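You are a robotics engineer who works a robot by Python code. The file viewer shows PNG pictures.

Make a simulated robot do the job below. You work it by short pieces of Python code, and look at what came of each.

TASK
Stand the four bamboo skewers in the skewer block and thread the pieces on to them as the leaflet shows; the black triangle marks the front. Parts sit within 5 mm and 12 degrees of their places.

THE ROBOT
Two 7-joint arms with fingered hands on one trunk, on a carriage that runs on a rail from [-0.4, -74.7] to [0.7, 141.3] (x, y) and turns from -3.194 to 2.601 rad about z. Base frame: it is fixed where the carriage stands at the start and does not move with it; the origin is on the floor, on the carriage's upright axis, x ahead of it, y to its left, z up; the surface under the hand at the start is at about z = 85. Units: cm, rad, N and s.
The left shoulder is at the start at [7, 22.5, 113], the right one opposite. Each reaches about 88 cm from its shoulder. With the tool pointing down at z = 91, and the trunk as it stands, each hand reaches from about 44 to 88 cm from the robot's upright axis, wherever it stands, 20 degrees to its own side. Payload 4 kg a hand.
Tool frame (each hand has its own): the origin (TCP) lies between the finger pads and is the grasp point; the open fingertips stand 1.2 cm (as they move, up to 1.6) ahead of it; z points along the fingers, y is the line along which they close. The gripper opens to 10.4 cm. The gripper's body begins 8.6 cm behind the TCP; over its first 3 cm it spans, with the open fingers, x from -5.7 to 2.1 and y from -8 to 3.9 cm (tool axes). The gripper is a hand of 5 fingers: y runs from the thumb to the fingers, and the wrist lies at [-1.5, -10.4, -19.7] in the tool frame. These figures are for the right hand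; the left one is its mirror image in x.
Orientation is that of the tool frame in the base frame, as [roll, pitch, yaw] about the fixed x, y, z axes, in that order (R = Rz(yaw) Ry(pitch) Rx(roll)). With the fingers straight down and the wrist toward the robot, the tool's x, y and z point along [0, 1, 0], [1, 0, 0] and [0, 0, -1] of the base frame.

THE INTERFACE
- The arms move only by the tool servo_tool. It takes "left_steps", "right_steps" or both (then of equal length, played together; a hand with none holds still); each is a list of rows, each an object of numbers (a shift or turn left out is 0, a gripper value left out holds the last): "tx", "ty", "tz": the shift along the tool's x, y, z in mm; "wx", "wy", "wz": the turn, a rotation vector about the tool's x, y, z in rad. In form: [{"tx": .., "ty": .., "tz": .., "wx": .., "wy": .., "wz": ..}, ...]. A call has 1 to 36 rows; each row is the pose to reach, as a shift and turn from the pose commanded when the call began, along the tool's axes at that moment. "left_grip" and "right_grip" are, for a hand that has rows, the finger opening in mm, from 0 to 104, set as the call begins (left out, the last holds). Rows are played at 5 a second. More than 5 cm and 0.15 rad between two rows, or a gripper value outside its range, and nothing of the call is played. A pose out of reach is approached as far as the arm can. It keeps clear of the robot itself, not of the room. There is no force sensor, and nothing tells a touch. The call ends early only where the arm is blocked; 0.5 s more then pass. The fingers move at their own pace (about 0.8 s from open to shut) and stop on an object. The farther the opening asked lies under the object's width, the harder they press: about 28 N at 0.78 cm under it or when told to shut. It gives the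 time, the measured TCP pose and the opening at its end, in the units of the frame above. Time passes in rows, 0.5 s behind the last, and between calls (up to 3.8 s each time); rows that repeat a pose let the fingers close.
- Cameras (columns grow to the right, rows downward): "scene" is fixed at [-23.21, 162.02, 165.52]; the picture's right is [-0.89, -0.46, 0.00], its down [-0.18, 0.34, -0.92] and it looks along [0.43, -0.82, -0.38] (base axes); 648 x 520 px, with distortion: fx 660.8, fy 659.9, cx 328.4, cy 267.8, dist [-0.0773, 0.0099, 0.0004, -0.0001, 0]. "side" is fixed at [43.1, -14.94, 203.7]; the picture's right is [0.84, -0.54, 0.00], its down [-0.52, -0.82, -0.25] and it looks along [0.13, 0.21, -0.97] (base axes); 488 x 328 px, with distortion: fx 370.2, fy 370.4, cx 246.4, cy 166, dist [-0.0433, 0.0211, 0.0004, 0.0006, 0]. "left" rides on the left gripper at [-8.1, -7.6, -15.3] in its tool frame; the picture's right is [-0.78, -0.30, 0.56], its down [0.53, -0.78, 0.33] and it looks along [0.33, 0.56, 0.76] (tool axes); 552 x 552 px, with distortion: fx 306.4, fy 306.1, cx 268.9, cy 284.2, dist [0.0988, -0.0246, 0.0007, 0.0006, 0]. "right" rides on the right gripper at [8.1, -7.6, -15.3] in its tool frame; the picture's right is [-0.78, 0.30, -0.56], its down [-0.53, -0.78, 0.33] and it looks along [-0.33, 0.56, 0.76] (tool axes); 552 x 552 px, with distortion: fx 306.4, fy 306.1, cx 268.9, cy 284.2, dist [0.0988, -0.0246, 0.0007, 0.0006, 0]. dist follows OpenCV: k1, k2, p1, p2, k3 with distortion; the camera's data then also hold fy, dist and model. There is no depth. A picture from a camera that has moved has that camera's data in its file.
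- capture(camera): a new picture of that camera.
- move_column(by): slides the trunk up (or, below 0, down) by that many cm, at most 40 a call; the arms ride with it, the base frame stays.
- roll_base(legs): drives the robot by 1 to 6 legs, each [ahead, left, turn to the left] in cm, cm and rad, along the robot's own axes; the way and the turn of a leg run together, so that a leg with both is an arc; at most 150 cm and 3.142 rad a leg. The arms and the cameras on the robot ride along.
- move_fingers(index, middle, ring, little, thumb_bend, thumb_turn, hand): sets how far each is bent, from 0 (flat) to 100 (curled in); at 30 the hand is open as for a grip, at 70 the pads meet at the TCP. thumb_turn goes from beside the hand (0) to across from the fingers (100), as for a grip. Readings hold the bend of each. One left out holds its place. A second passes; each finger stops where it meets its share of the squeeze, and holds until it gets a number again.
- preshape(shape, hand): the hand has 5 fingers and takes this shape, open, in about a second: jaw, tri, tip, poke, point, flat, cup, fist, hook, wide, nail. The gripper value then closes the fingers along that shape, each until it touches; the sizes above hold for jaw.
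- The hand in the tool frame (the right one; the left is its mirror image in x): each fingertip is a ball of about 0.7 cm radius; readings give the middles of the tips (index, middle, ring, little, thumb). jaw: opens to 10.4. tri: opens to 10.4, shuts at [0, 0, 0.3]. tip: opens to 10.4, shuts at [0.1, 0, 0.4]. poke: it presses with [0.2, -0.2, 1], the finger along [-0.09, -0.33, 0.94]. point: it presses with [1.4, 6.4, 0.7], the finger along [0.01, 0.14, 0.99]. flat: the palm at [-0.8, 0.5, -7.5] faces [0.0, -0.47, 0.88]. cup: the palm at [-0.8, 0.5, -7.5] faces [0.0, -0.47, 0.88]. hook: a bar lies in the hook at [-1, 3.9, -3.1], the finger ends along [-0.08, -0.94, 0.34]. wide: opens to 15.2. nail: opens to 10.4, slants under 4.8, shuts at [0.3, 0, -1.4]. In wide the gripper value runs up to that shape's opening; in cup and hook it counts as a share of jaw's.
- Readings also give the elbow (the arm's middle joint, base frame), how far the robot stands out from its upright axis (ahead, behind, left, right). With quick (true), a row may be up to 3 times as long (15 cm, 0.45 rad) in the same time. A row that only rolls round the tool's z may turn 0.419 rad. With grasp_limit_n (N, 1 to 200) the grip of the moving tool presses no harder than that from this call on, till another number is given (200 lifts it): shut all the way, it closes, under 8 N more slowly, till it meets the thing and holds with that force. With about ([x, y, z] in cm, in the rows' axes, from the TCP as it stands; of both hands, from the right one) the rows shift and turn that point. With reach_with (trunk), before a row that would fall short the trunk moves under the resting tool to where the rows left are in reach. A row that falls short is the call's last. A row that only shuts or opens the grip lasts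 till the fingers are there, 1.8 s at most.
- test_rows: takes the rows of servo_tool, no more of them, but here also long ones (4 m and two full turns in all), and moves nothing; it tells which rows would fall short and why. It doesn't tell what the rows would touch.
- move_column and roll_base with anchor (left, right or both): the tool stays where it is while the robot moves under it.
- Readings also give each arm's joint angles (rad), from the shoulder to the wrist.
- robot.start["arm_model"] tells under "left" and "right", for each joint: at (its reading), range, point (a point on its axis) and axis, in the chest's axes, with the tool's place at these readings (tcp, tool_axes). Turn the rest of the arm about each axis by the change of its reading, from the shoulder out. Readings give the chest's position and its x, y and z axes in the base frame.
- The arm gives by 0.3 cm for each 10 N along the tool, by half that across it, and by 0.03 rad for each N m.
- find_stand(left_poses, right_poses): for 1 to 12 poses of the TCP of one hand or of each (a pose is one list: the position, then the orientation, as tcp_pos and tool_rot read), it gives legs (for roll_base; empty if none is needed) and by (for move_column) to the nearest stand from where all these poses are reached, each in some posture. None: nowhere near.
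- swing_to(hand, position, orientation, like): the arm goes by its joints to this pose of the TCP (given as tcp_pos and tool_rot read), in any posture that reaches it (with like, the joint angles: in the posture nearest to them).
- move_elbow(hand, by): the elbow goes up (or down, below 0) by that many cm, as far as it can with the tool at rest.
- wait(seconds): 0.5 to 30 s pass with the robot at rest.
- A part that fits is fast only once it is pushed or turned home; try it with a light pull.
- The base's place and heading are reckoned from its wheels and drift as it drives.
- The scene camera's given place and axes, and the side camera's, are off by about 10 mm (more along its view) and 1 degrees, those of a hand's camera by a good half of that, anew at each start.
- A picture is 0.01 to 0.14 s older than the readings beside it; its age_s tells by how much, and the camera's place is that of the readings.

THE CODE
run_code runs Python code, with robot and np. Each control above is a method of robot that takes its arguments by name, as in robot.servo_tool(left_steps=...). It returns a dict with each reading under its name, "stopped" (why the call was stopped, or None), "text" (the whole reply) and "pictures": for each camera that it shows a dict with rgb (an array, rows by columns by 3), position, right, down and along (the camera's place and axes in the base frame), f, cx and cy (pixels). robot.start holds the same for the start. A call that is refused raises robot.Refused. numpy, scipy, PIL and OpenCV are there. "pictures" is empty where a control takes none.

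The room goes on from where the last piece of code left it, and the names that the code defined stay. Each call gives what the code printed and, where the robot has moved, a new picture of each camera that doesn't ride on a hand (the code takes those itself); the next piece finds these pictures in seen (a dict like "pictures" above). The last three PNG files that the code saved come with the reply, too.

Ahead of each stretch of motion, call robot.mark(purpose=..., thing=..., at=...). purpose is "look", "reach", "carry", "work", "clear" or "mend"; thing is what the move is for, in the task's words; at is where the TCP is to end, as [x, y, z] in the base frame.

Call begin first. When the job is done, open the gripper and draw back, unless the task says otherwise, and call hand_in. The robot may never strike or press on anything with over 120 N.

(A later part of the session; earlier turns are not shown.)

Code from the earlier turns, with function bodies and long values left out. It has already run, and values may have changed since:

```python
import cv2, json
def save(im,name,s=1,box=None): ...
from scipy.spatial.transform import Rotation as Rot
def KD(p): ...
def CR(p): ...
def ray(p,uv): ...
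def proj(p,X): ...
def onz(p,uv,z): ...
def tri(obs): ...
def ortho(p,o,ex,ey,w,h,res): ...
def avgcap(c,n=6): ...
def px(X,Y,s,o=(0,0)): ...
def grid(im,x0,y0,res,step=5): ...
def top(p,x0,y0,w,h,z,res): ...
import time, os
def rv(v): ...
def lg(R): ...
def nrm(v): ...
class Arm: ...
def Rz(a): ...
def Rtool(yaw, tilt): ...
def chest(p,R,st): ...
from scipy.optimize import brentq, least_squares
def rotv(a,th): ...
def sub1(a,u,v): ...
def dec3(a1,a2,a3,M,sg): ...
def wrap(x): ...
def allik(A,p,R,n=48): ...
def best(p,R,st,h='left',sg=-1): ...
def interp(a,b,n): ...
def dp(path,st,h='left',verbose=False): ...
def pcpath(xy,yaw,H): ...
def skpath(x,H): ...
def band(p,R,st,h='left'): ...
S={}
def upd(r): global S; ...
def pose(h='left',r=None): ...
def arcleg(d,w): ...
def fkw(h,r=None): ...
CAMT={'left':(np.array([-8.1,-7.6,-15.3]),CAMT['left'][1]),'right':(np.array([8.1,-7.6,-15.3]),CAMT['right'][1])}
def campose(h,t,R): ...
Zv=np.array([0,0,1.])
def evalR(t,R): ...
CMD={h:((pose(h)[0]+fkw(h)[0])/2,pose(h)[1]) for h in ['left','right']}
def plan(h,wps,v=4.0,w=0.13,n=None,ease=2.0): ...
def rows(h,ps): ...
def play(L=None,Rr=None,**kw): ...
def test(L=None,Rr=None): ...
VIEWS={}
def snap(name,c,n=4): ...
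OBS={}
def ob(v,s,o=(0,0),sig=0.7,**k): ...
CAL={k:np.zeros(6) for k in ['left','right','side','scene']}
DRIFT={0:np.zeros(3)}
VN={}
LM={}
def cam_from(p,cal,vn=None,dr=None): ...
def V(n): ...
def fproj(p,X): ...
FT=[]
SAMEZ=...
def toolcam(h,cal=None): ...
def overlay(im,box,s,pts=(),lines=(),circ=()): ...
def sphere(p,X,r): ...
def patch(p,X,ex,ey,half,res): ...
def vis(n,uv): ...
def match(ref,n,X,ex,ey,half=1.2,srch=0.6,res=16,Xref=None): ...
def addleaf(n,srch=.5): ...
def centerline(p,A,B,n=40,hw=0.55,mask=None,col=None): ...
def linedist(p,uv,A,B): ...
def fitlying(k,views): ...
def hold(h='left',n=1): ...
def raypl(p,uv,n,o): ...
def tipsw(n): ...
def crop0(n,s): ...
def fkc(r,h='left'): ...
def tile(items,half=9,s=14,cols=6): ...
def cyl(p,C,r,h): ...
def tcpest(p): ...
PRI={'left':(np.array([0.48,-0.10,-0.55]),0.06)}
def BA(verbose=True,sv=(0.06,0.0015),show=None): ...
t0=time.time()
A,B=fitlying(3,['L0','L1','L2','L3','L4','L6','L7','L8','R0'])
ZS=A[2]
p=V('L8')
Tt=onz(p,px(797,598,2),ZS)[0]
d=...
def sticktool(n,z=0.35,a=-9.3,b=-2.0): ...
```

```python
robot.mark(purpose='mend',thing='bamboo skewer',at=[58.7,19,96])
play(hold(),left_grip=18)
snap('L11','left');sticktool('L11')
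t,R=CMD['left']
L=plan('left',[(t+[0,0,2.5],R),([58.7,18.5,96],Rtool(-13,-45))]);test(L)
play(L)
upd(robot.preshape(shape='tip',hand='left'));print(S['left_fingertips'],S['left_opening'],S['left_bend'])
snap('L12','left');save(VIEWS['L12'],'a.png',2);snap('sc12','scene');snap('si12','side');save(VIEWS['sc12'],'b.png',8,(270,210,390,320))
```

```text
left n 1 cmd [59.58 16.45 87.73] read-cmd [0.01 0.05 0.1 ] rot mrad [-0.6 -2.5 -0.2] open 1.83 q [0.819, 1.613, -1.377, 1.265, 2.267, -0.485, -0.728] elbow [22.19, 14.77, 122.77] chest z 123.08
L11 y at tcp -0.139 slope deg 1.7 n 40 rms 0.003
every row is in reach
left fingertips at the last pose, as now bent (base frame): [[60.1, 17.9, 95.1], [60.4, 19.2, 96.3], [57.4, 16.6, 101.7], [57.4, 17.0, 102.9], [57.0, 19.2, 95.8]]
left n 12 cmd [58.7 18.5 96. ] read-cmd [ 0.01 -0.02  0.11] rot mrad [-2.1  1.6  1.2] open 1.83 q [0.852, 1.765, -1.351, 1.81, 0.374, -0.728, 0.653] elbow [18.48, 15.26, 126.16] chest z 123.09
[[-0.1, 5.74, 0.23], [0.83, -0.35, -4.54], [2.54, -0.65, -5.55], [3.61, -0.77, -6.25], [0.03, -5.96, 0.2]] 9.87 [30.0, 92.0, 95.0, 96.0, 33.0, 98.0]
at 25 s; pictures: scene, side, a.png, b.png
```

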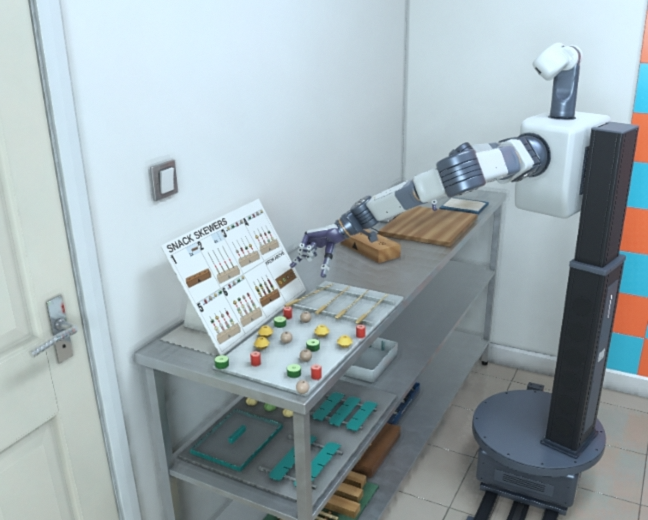

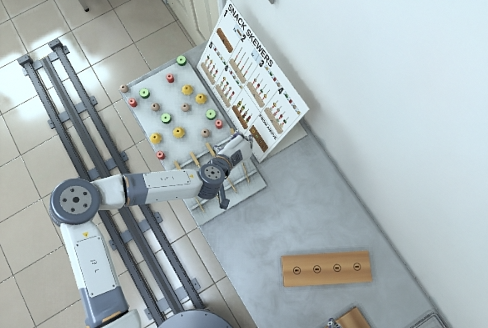

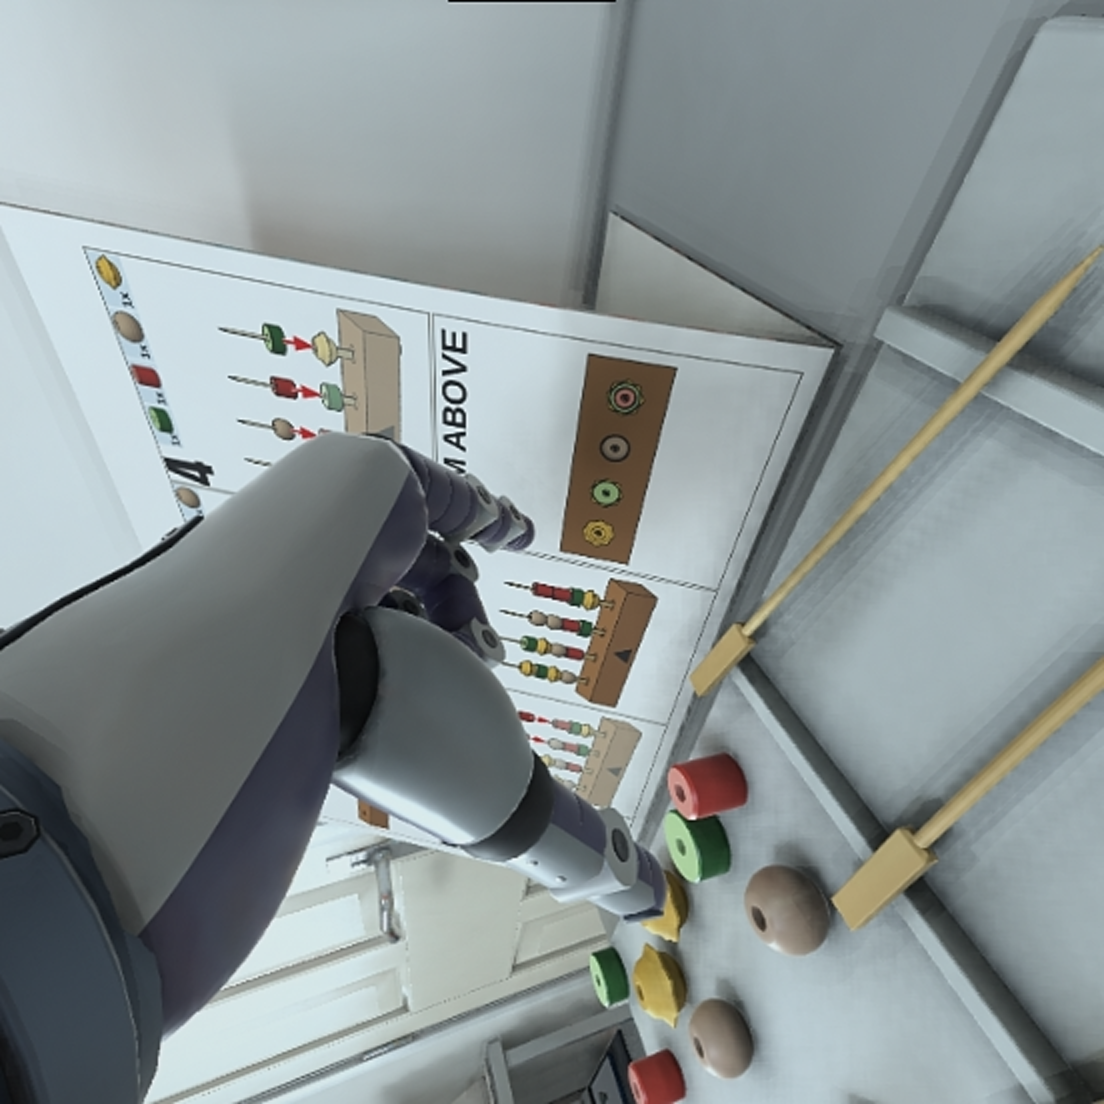

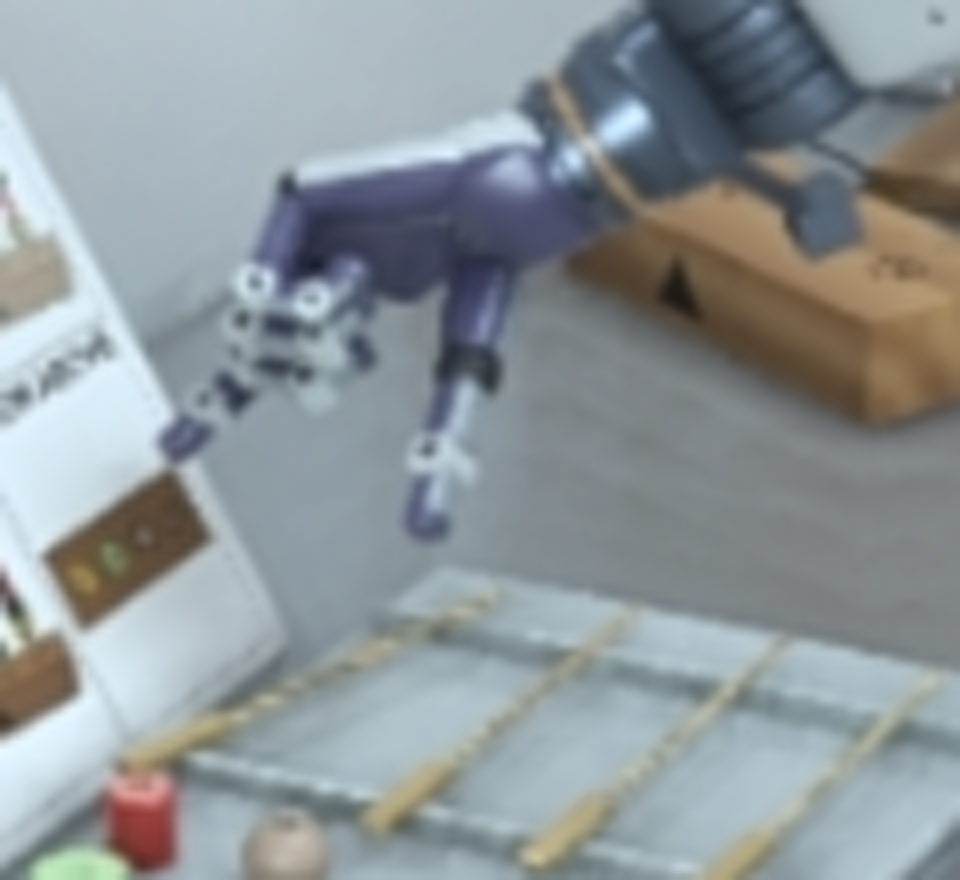

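```python
print(addleaf('L12',.7),addleaf('L9'),addleaf('L11'))
items=[('L12',LM[n]) for n in ['R1','G1','B1','G4']]
e3=np.array([52.21,25.85,87.55]);d3=nrm([-.38,-20,0])
items+=[(v,e3+d3*s) for s in (0,5) for v in ['L3','L6','L8','L12']]
items+=[('L12',px(737,637,2)),('L12',px(697,688,2)),('L0',e3),('L0',e3+d3*5)]
save(tile(items,half=18,s=9,cols=4),'a.png')
```

```text
9 4 5
at 25 s; pictures: a.png
```

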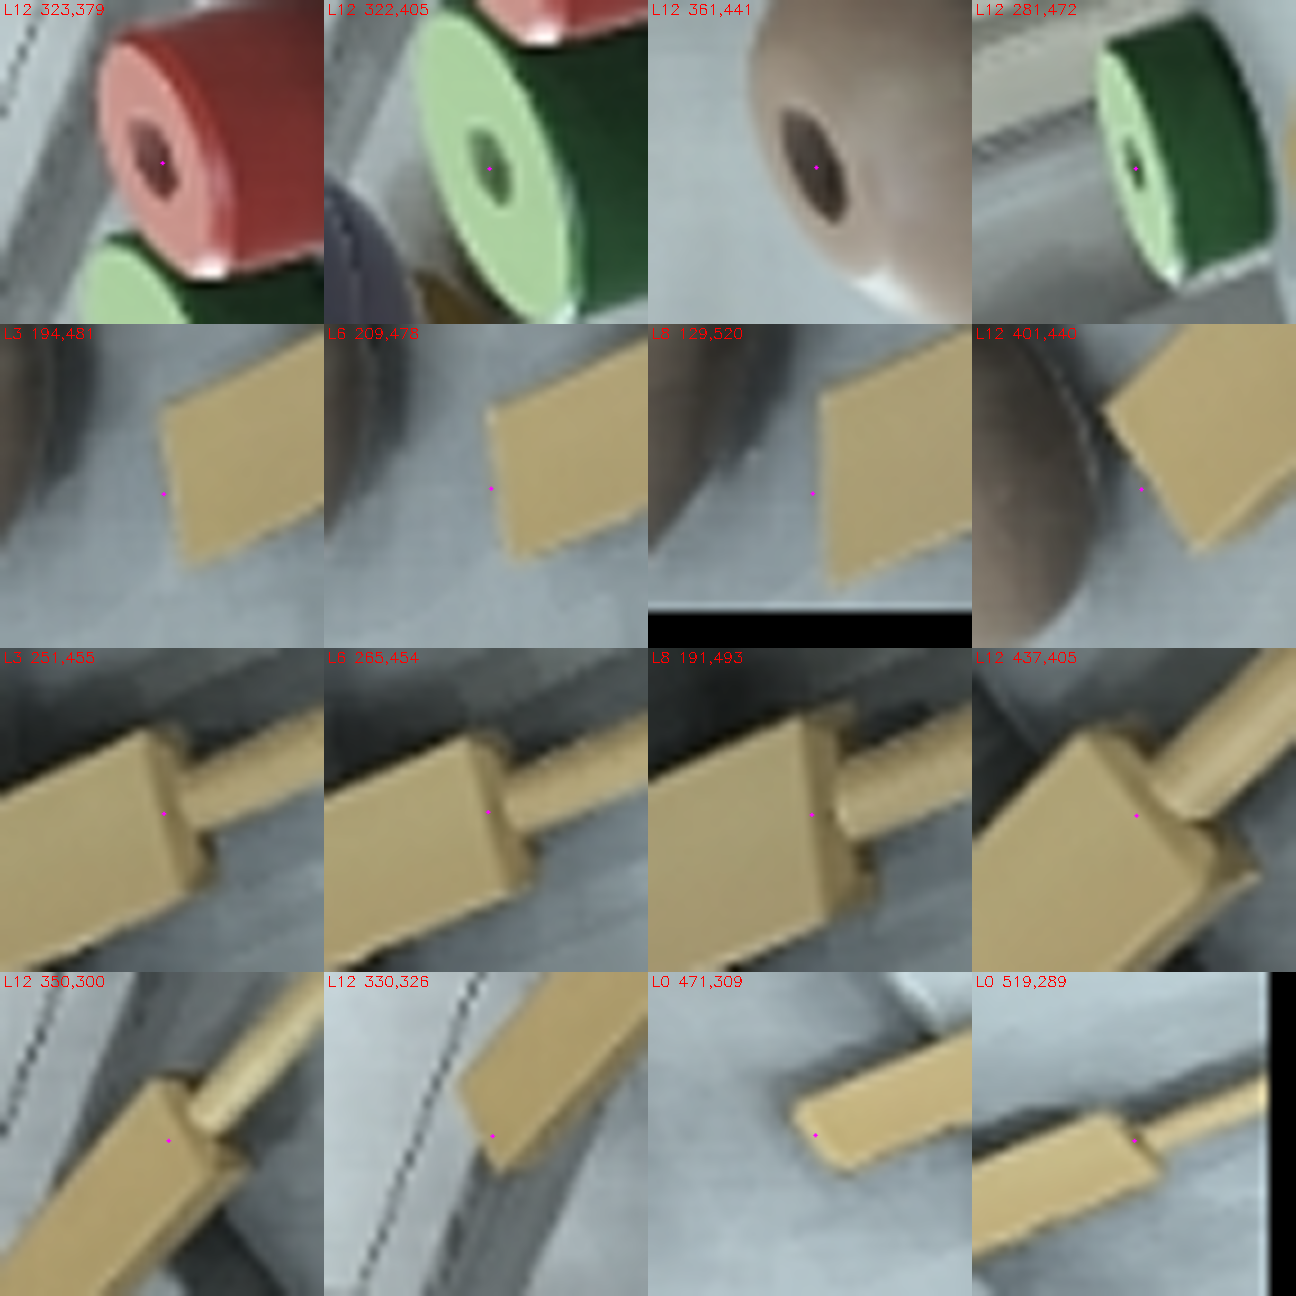

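```python
for n,xy,o in [('R1',(156,161),(323,379)),('G1',(167,171),(322,405)),('B1',(167,166),(361,441)),('G4',(162,163),(281,472))]: ob('L12',9,o,.3,**{n:xy})
ob('L3',9,(194,481),.3,P3c=(160,85),P3d=(187,248));ob('L6',9,(209,478),.3,P3c=(162,86),P3d=(188,242));ob('L8',9,(129,520),.3,P3c=(171,72),P3d=(183,264));ob('L12',9,(401,446),.3,P3c=(130,83),P3d=(225,231))
ob('L3',9,(251,455),.3,P3a=(144,80),P3b=(187,246));ob('L6',9,(265,454),.3,P3a=(144,84),P3b=(185,245));ob('L8',9,(191,493),.3,P3a=(153,66),P3b=(178,271));ob('L12',9,(437,405),.3,P3a=(111,85),P3b=(224,241))
ob('L0',9,(471,309),.4,P3c=(142,135),P3d=(195,206));ob('L0',9,(519,289),.4,P3a=(140,135),P3b=(192,197))
for k in [k for k in OBS if k[1] in('E3','S3') and k[0][0]=='L']: del OBS[k]
SAMEZ.append(['P3a','P3b','P3c','P3d'])
sd=BA(show=['L12','L8'])
for n in ['P3a','P3b','P3c','P3d','R1','G1','B1','Y1','H0','H3']: print(n,LM[n],sd[n])
A,B=fitlying(3,['L0','L1','L2','L3','L4','L6','L7','L8','R0','L12'])
p=V('L12');r=ray(p,px(290,229,9,(437,405)))[0];print('bottom corner',p['position']+r*(LM['P3b'][1]-p['position'][1])/r[1])
ZT=LM['P3a'][2]
Q=onz(p,[px(156,107,9,(350,300)),px(212,193,9,(350,300)),px(132,113,9,(330,326)),px(172,200,9,(330,326))],ZT);print(Q)
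Sh=Q[:2].mean(0);En=Q[2:].mean(0)
d=nrm(Sh-En)
for it in range(2):
    A0=Sh*[1,1,0]+[0,0,ZT-.225];c=centerline(p,A0+d*.7,A0+d*13,hw=.9);Q=onz(p,c[:,:2],ZT-.225);k=np.polyfit(Q[:,1],Q[:,0],1);d=-nrm([k[0],1,0]);print(np.degrees(np.arctan(k[0])),np.polyval(k,Sh[1]),Sh)
t,R=p['T'];print(t-CMD['left'][0],lg(R@CMD['left'][1].T)*1000)
```

```text
left [ 0.42 -0.08 -0.5 ] [  3.93   3.92 -15.52] sd [0.05 0.05 0.05] [1.71 1.33 2.13]
right [ 0.2  -1.05 -0.8 ] [-1.26 -4.74  9.99] sd [0.18 0.22 0.19] [5.81 3.41 3.63]
side [ 0.55 -0.82  0.06] [17.74  5.03  6.58] sd [0.9  0.71 0.33] [5.85 7.86 2.34]
scene [-0.74  1.15  0.66] [11.91 -8.46 -2.12] sd [0.63 0.48 0.66] [3.08 4.84 2.48]
drift {0: array([ 0.04, -0.02,  0.64])}
L12 17 rms 3.83 [-0.    0.09 -0.06 -0.12 -0.82 -0.32] [('P3c', array([  0. , -15.2])), ('P3d', array([  0.7, -16.1]))]
L8 11 rms 0.56 [ 0.02  0.01 -0.03  0.59  0.79  0.42] []
P3a [52.58 20.79 87.54] [0.06 0.06 0.08]
P3b [51.6  20.82 87.56] [0.06 0.06 0.08]
P3c [52.65 25.79 87.51] [0.06 0.07 0.08]
P3d [51.65 25.81 87.49] [0.06 0.07 0.08]
R1 [59.   29.29 88.8 ] [0.07 0.07 0.08]
G1 [58.58 33.92 87.83] [0.08 0.08 0.09]
B1 [53.61 29.07 88.53] [0.07 0.07 0.08]
Y1 [58.69 40.71 88.67] [0.1  0.09 0.11]
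H0 [ 54.4  -23.55  89.65] [0.11 0.09 0.18]
H3 [ 70.23 -32.31  89.65] [0.15 0.11 0.18]
3 [52.16 25.62 87.38] [51.83  5.87 87.37] {'L1': (26, np.float64(-0.01), np.float64(0.45)), 'L2': (36, np.float64(-0.02), np.float64(0.41)), 'L3': (28, np.float64(-0.03), np.float64(0.39)), 'L4': (28, np.float64(-0.1), np.float64(0.38)), 'L6': (28, np.float64(-0.02), np.float64(0.39)), 'L7': (32, np.float64(0.16), np.float64(0.38)), 'L8': (32, np.float64(0.0), np.float64(0.38)), 'R0': (22, np.float64(0.12), np.float64(0.46)), 'L12': (18, np.float64(-0.04), np.float64(0.38))}
bottom corner [51.58 20.82 87.09]
[[61.02 20.75 87.54]
 [60.09 20.87 87.54]
 [62.29 25.46 87.54]
 [61.36 25.71 87.54]]
14.87935310495708 60.560548872535946 [60.55 20.81 87.54]
14.87637800273419 60.56042329695522 [60.55 20.81 87.54]
[-0.    0.13  0.01] [-1.81 -0.55  1.47]
at 25 s; pictures: none, as the robot has not moved
```

```python
ob('L12',9,(401,440),.3,P3c=(130,83),P3d=(225,231))
sd=BA(show=['L12'])
A,B=fitlying(3,['L0','L1','L2','L3','L4','L6','L7','L8','R0','L12'])
ZT=LM['P3a'][2];ZS=(ZT-.225+A[2])/2;print(ZT,ZS)
p=V('L12');Q=onz(p,[px(156,107,9,(350,300)),px(212,193,9,(350,300))],ZS+.225);Sh=Q.mean(0);Sh[2]=ZS;print(Sh)
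d=np.array([np.sin(np.radians(14.88)),np.cos(np.radians(14.88)),0]);Pp=Sh+.65*d
GP=np.array([-0.05,-0.05,0.35]);Rg=Rtool(-14.88,-45);tg_=Pp-Rg@GP-[0,.1,0];print(tg_)
robot.mark(purpose='reach',thing='bamboo skewer',at=tg_.round(1).tolist())
play(plan('left',[(tg_+[-.3,-.6,3.5],Rg),(tg_,Rg)],v=1.7),left_grip=19);print(S['left_fingertips'])
snap('L13','left');p=V('L13');t,R=p['T']
def box(p,Sh,d,w,zup):
    cs=[Sh+a*.5*w+b*.225*zup for a,b in[(1,1),(1,-1),(-1,-1),(-1,1),(1,1)]]
    return [fproj(p,cs),fproj(p,np.array(cs)+5*d)]+[fproj(p,[c,c+5*d]) for c in cs[:4]]
tc=toolcam('left')
save(np.hstack([overlay(p,(235,290,325,385),8),overlay(p,(235,290,325,385),8,lines=box(p,Sh,d,np.cross(d,Zv),Zv)+[sphere(tc,X,.7) for X in np.array(S['left_fingertips'])[[0,4]]])]),'a.png');save(p,'b.png',2)
```

```text
left [ 0.45 -0.07 -0.51] [  5.06   3.36 -12.99] sd [0.04 0.05 0.05] [1.67 1.31 2.04]
right [ 0.19 -1.12 -0.8 ] [-0.44 -4.34 11.92] sd [0.18 0.22 0.19] [5.82 3.41 3.63]
side [ 0.54 -0.79  0.06] [17.75  5.46  4.6 ] sd [0.9  0.71 0.33] [5.84 7.86 2.28]
scene [-0.47  1.18  0.66] [12.62 -9.   -4.02] sd [0.62 0.48 0.66] [3.07 4.83 2.42]
drift {0: array([ 0.12, -0.02,  1.09])}
L12 17 rms 0.42 [ 0.    0.07 -0.03  0.11 -0.27  0.03] []
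3 [52.19 25.63 87.34] [51.81  5.88 87.34] {'L1': (26, np.float64(0.0), np.float64(0.45)), 'L2': (36, np.float64(0.07), np.float64(0.41)), 'L3': (28, np.float64(-0.1), np.float64(0.39)), 'L4': (28, np.float64(-0.11), np.float64(0.38)), 'L6': (28, np.float64(-0.1), np.float64(0.39)), 'L7': (32, np.float64(0.25), np.float64(0.39)), 'L8': (32, np.float64(-0.03), np.float64(0.38)), 'R0': (22, np.float64(0.07), np.float64(0.46)), 'L12': (18, np.float64(-0.0), np.float64(0.38))}
87.53123688838171 87.32095326798368
[60.54 20.79 87.32]
[60.7 21.1 87.6]
left n 7 cmd [60.7 21.1 87.6] read-cmd [-0.1   0.05  0.08] rot mrad [-1.5  3.8 -1.8] open 1.68 q [0.784, 1.602, -1.463, 1.557, 0.129, -0.562, 0.885] elbow [22.26, 14.73, 122.63] chest z 123.09
[[-0.04, 1.64, 0.41], [0.93, -0.39, -4.72], [2.53, -0.74, -5.52], [3.58, -0.86, -6.19], [0.02, -1.69, 0.26]]
at 27 s; pictures: scene, side, a.png, b.png
```

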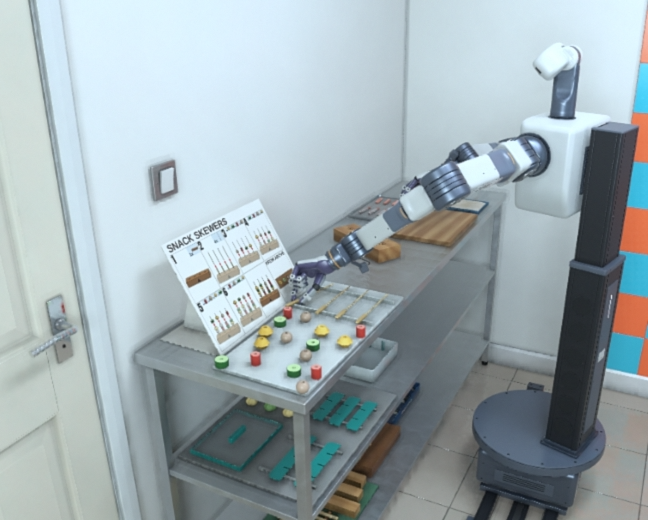

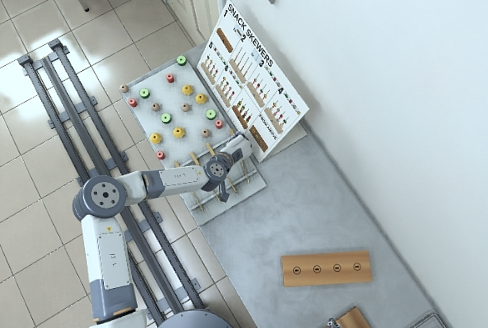

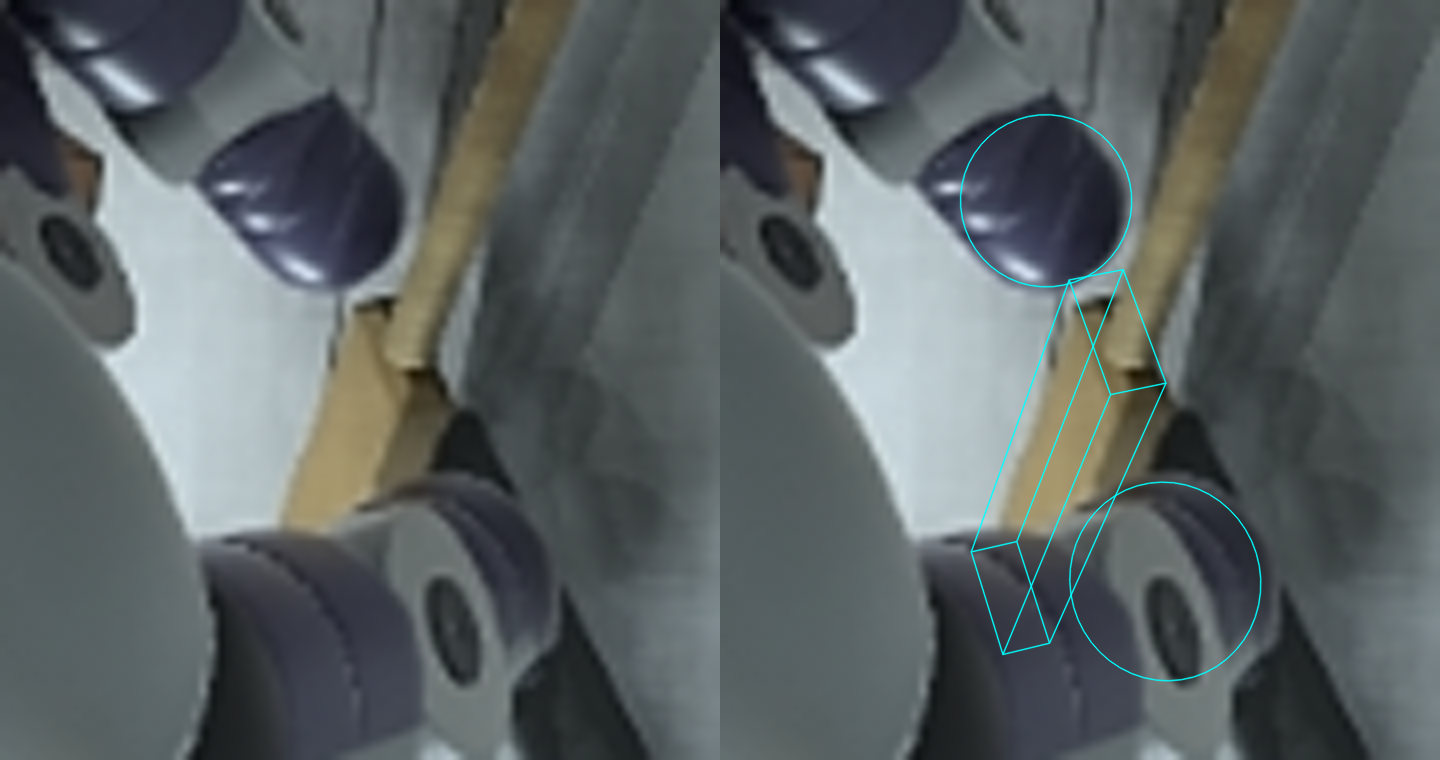

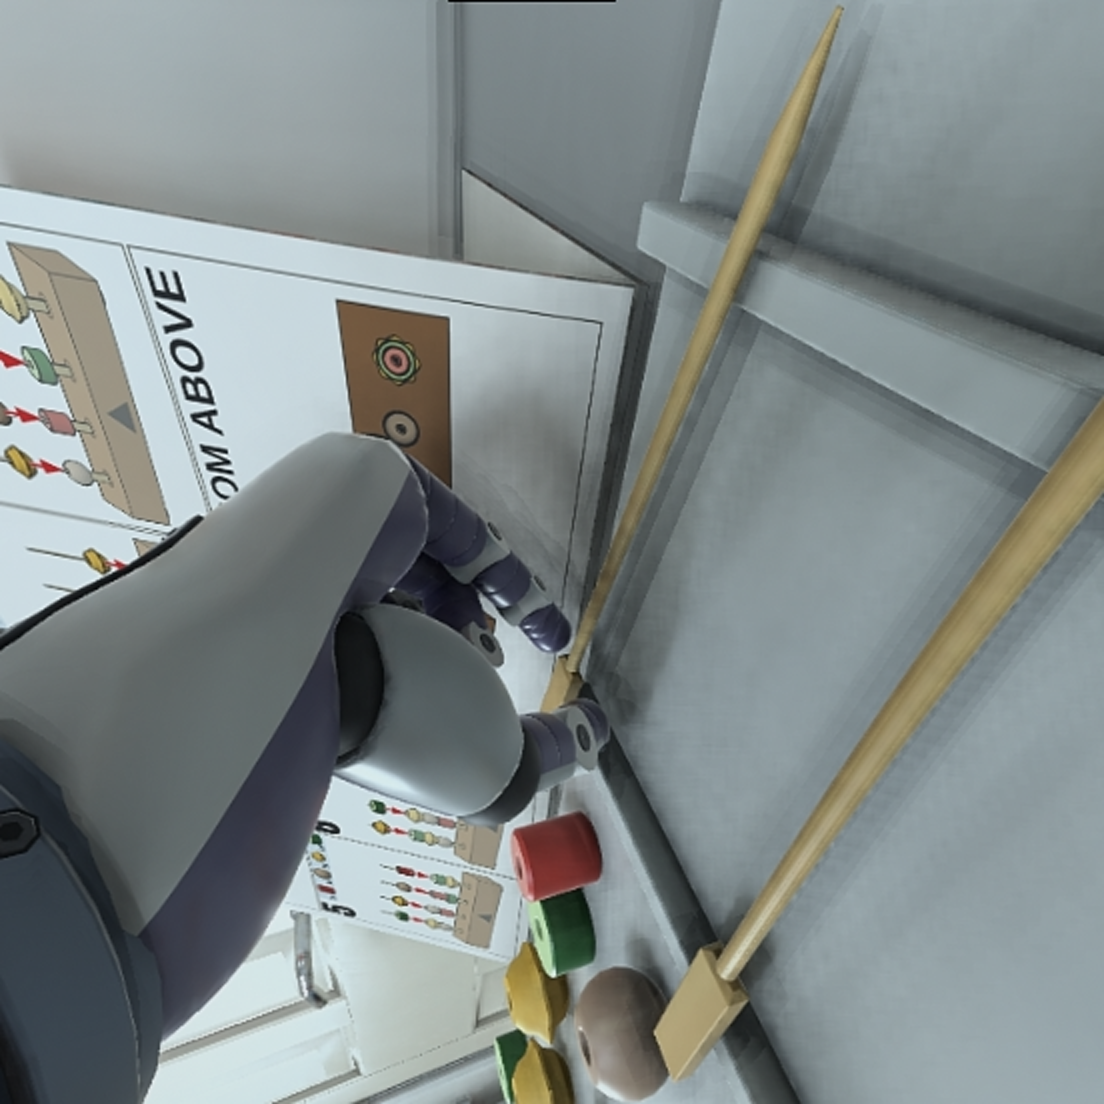

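```python
print(addleaf('L13',.5))
save(np.hstack([overlay(VIEWS['L13'],(268,320,304,365),20),overlay(VIEWS['L13'],(320,464,382,545),11)[:900,:].repeat(1,0) if False else cv2.copyMakeBorder(overlay(VIEWS['L13'],(320,464,382,545),11),0,9,0,0,cv2.BORDER_CONSTANT)]),'a.png')
save(overlay(VIEWS['L12'],(340,305,385,355),18),'b.png')
```

```text
3
at 27 s; pictures: a.png, b.png
```

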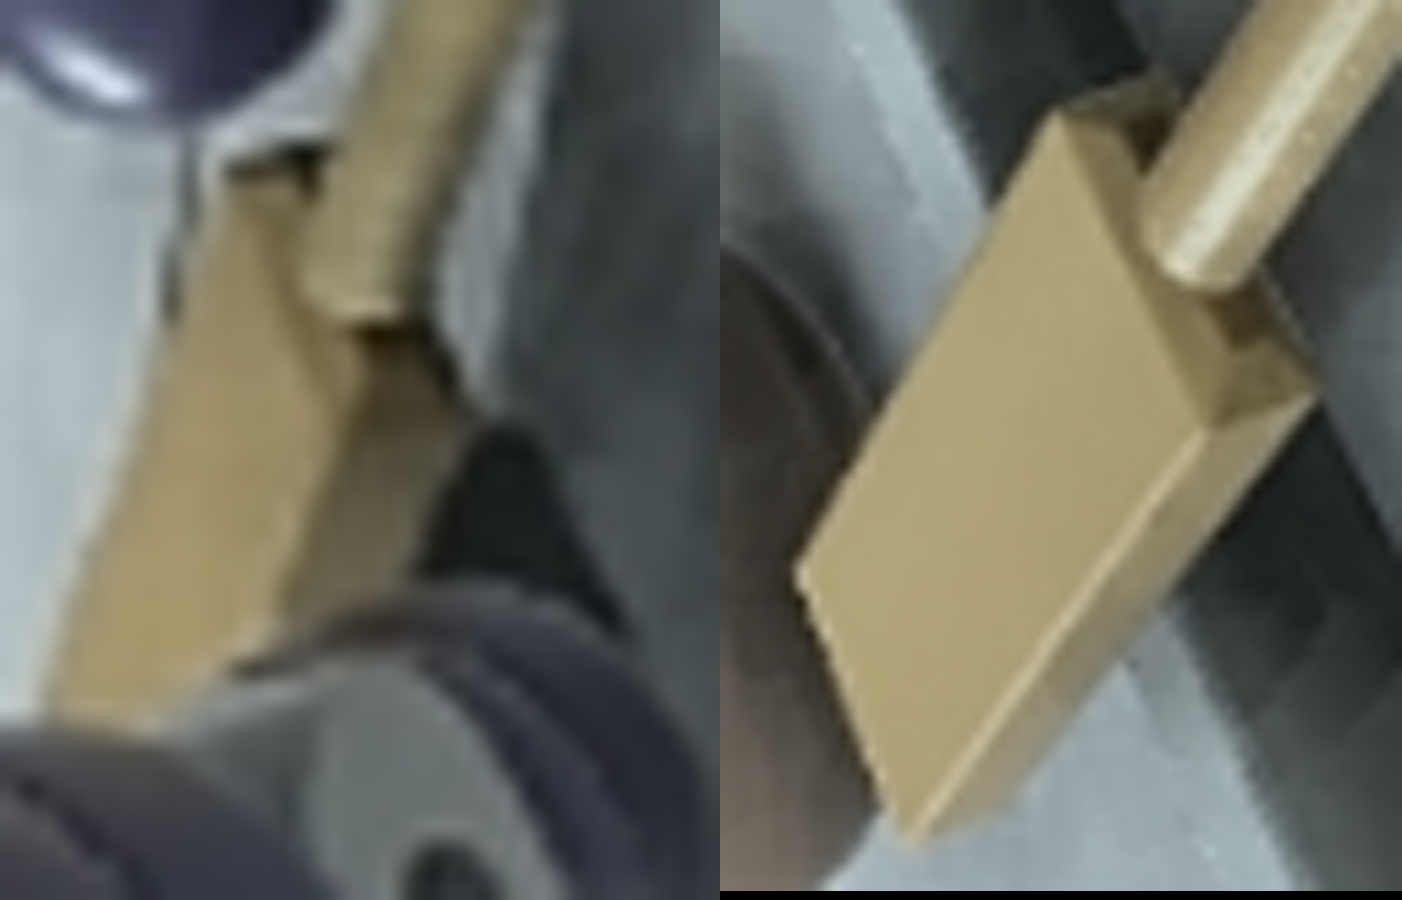

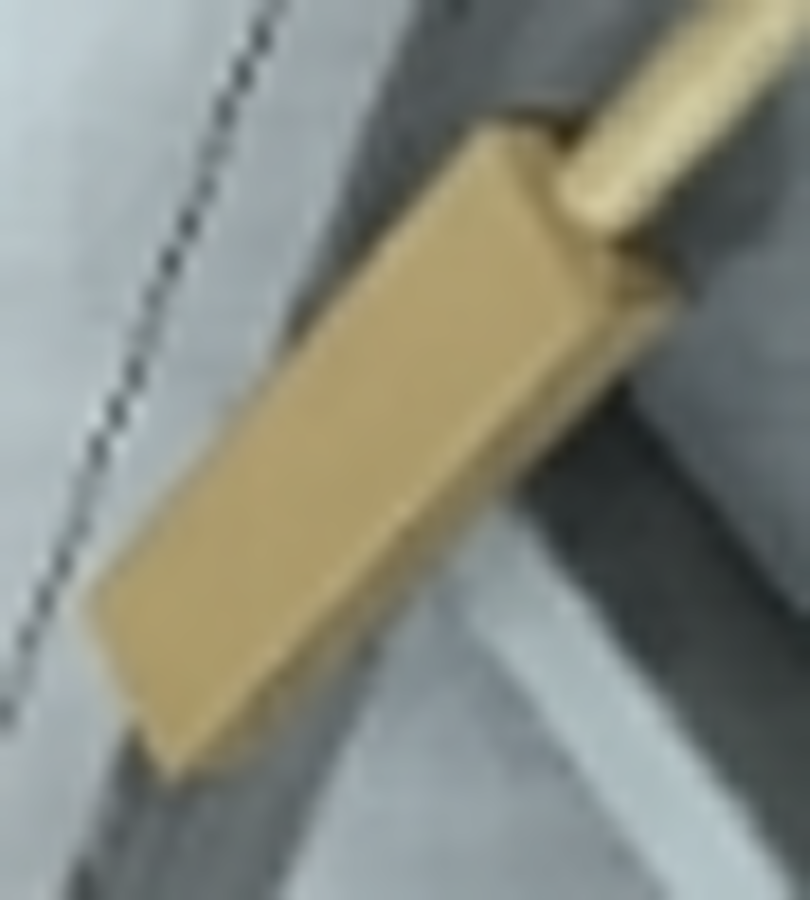

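```python
ob('L13',11,(320,464),.3,P3a=(1057-720,110),P3b=(1208-720,428),P3c=(795-720,575),P3d=(908-720,853))
sd=BA(show=['L13'])
p=V('L13');t,R=p['T'];print(t-CMD['left'][0],lg(R@CMD['left'][1].T)*1000)
print('p3 bottom',onz(p,px(1320-720,392,11,(320,464)),LM['P3b'][2]-.45),LM['P3b'],np.linalg.norm(LM['P3a']-LM['P3b']),np.linalg.norm(LM['P3c']-LM['P3a']))
TH=.45
# skewer frame: origin shoulder centre, x toward paddle end, y width, z thickness(up)
cor={'a':[0,-.5,TH/2],'b':[0,.5,TH/2],'b2':[0,.5,-TH/2],'c':[5,-.5,TH/2],'d':[5,.5,TH/2]}
ob_=[('L13','a',px(226,160,20,(268,320))),('L13','b',px(335,440,20,(268,320))),('L13','b2',px(472,408,20,(268,320))),('L12','a',px(487,118,18,(340,305))),('L12','b',px(603,305,18,(340,305))),('L12','b2',px(688,298,18,(340,305))),('L12','c',px(85,607,18,(340,305))),('L12','d',px(168,783,18,(340,305)))]
R0=np.array([d,np.cross(Zv,d),Zv]).T
pv={v:V(v) for v in ['L12','L13']}
cl={v:centerline(pv[v],Sh-d*.8,Sh-d*12.5,hw=.7) for v in pv}
def f(x):
    Rs=R0@rv(x[3:]);o=Sh+x[:3]
    return np.concatenate([fproj(pv[v],o+Rs@cor[k])[0]-uv for v,k,uv in ob_]+[linedist(pv[v],c[:,:2],o,o-Rs[:,0]*10)*.4 for v,c in cl.items()])
r=least_squares(f,np.zeros(6));print(r.x[:3],np.degrees(r.x[3:]),r.fun[:16])
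o=Sh+r.x[:3];Rs=R0@rv(r.x[3:]);print(o)
for k in (0,4): print(Rs.T@(t+R@np.array(S['left_fingertips'][k])-o))
for uv in [px(318,203,8,(235,290)),px(455,575,8,(235,290))]:
    X=p['position']+ray(p,uv)[0]*np.linalg.norm(t+R@np.array(S['left_fingertips'][0 if uv[1]<330 else 4])-p['position']);print('visual',Rs.T@(X-o))
```

```text
left [ 0.44 -0.08 -0.49] [  4.7    3.1  -13.82] sd [0.04 0.05 0.05] [1.53 1.28 1.79]
right [ 0.18 -1.09 -0.8 ] [-0.47 -4.72 11.28] sd [0.18 0.21 0.18] [5.8  3.4  3.53]
side [ 0.54 -0.78  0.04] [17.5   5.33  5.33] sd [0.9  0.71 0.32] [5.83 7.85 2.1 ]
scene [-0.56  1.09  0.63] [12.38 -8.79 -3.28] sd [0.61 0.47 0.66] [3.06 4.83 2.27]
drift {0: array([ 0.1 , -0.03,  1.1 ])}
L13 7 rms 0.43 [ 0.02  0.04 -0.03 -1.11 -0.27 -0.31] []
[-0.15  0.07 -0.02] [-3.55  3.11 -2.57]
p3 bottom [[51.58 20.82 87.07]] [51.6  20.82 87.52] 0.9774109893979471 4.964260697785948
[ 0.19  0.39 -0.22] [-1.15  0.69 -0.21] [ 0.33 -1.43  0.24 -1.38  0.13 -1.36 -0.23  1.11 -0.6   1.63 -0.42  0.92 -0.08  0.53  0.1   0.63]
[60.73 21.19 87.1 ]
[ 0.2  -1.48  0.13]
[0.13 1.85 0.35]
visual [ 0.22 -1.47  0.18]
visual [0.1  1.85 0.26]
at 27 s; pictures: none, as the robot has not moved
```

```python
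for zz in (87.22,87.30,87.38):
    def f(x):
        Rs=R0@rv([x[2],0,x[3]]);o=np.array([Sh[0]+x[0],Sh[1]+x[1],zz])
        return np.concatenate([fproj(pv[v],o+Rs@cor[k])[0]-uv for v,k,uv in ob_[:3]]+[linedist(pv['L13'],cl['L13'][:,:2],o,o-Rs[:,0]*10)*.4])
    r=least_squares(f,np.zeros(4));o=np.array([Sh[0]+r.x[0],Sh[1]+r.x[1],zz]);Rs=R0@rv([r.x[2],0,r.x[3]])
    print(zz,o,np.degrees(r.x[2:]),r.fun[:6],r.fun[6:].std(),'tip',fproj(p,o-Rs[:,0]*15),px(840,5,2))
    for k in (0,4): print('   ',R0.T@(t+R@np.array(S['left_fingertips'][k])-o))
```

```text
87.22 [60.52 21.06 87.22] [-1.51  0.74] [-0.12 -0.11  0.01  0.04 -0.03  0.03] 0.048067344076118484 tip [[418.03   7.06]] (419.75, 2.25)
    [ 0.38 -1.64  0.04]
    [0.33 1.69 0.2 ]
87.3 [60.37 20.87 87.3 ] [-1.43  0.74] [-0.19 -0.23 -0.01  0.11  0.05  0.08] 0.047692084537348696 tip [[423.22  -5.49]] (419.75, 2.25)
    [ 0.6  -1.74 -0.04]
    [0.54 1.59 0.12]
87.38 [60.22 20.69 87.38] [-1.34  0.74] [-0.26 -0.36 -0.03  0.18  0.13  0.14] 0.047342686629041106 tip [[428.79 -18.99]] (419.75, 2.25)
    [ 0.81 -1.84 -0.12]
    [0.76 1.49 0.04]
at 27 s; pictures: none, as the robot has not moved
```

```python
t,R=CMD['left']
play([(t+d*.22+[0,0,-.12],R)])
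snap('L14','left')
play(hold(),left_grip=0,grasp_limit_n=6);print(S['left_fingertips'])
snap('L15','left')
save(np.hstack([overlay(VIEWS[n],(235,290,325,385),8) for n in ['L14','L15']]),'a.png');save(VIEWS['L15'],'b.png',2)
```

```text
left n 1 cmd [60.76 21.32 87.48] read-cmd [-0.05 -0.03  0.1 ] rot mrad [-1.5  3.8 -1.8] open 1.63 q [0.784, 1.6, -1.463, 1.546, 0.131, -0.553, 0.883] elbow [22.42, 14.82, 122.81] chest z 123.16
left n 1 cmd [60.76 21.32 87.48] read-cmd [0.03 0.14 0.04] rot mrad [-1.5  3.8 -1.8] open 0.45 q [0.784, 1.6, -1.463, 1.545, 0.129, -0.553, 0.885] elbow [22.42, 14.82, 122.81] chest z 123.12
[[-0.22, 1.01, 0.38], [0.91, -0.42, -5.23], [2.53, -0.72, -5.97], [3.66, -0.83, -6.59], [0.05, -1.11, 0.27]]
at 29 s; pictures: scene, side, a.png, b.png
```

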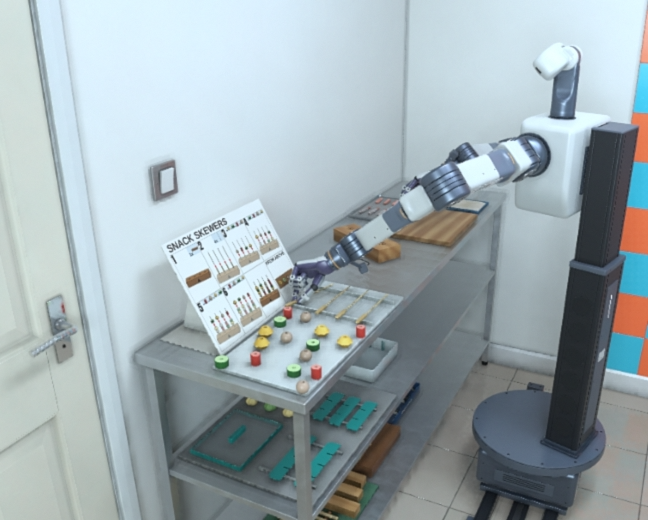

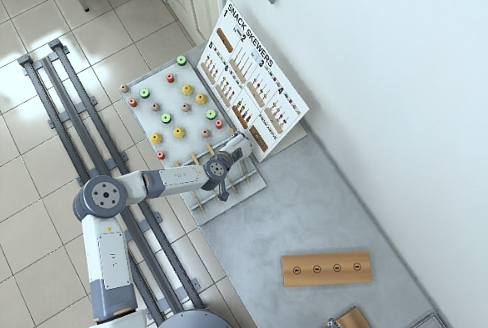

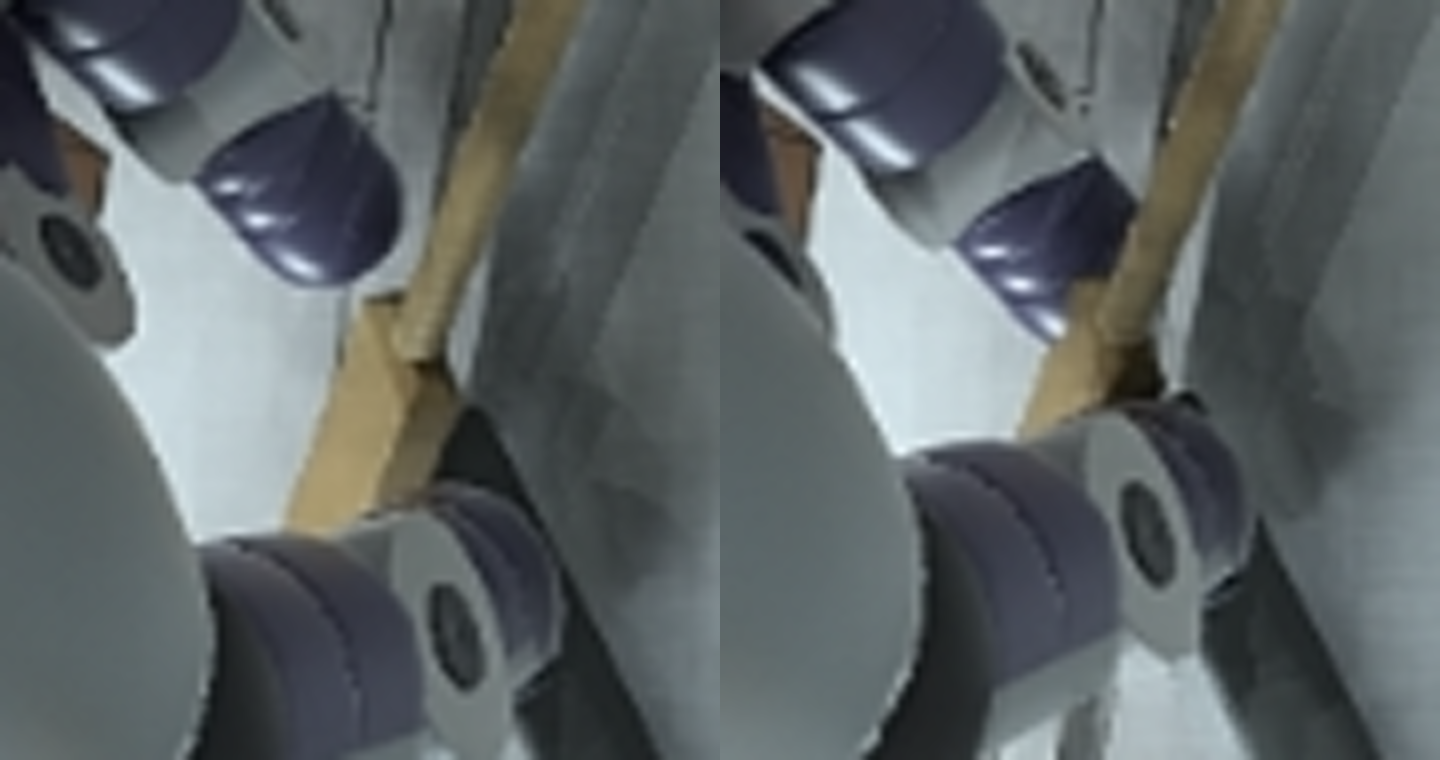

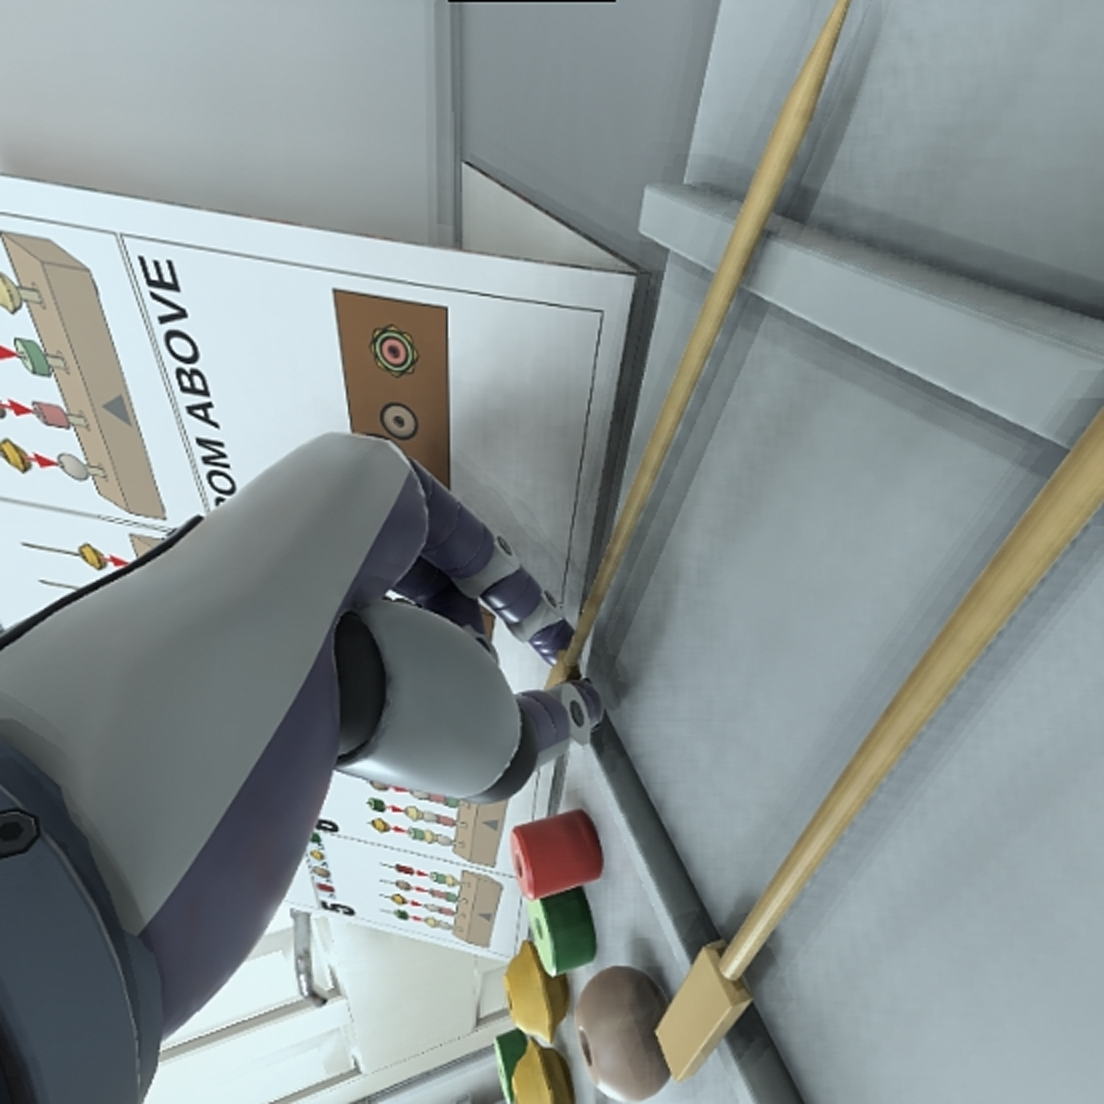

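```python
robot.mark(purpose='carry',thing='bamboo skewer',at=[70.3,-32.3,91.5])
t,R=CMD['left']
play(plan('left',[(t+[0,0,1.5],R),(t+[-.7,-1.5,5],R)],v=1.5));print(S['left_fingertips'])
snap('L16','left')
save(np.hstack([overlay(VIEWS[n],(235,290,325,385),8) for n in ['L15','L16']]),'a.png');save(VIEWS['L16'],'b.png',2)
```

```text
left n 6 cmd [60.06 19.82 92.48] read-cmd [0.12 0.15 0.08] rot mrad [-1.5  3.8 -1.8] open 0.39 q [0.808, 1.695, -1.384, 1.684, 0.283, -0.62, 0.719] elbow [20.61, 15.09, 124.83] chest z 123.12
[[-0.09, 1.07, 0.54], [0.91, -0.36, -5.86], [2.6, -0.4, -6.57], [3.66, -0.62, -7.06], [0.05, -1.11, 0.27]]
at 31 s; pictures: scene, side, a.png, b.png
```

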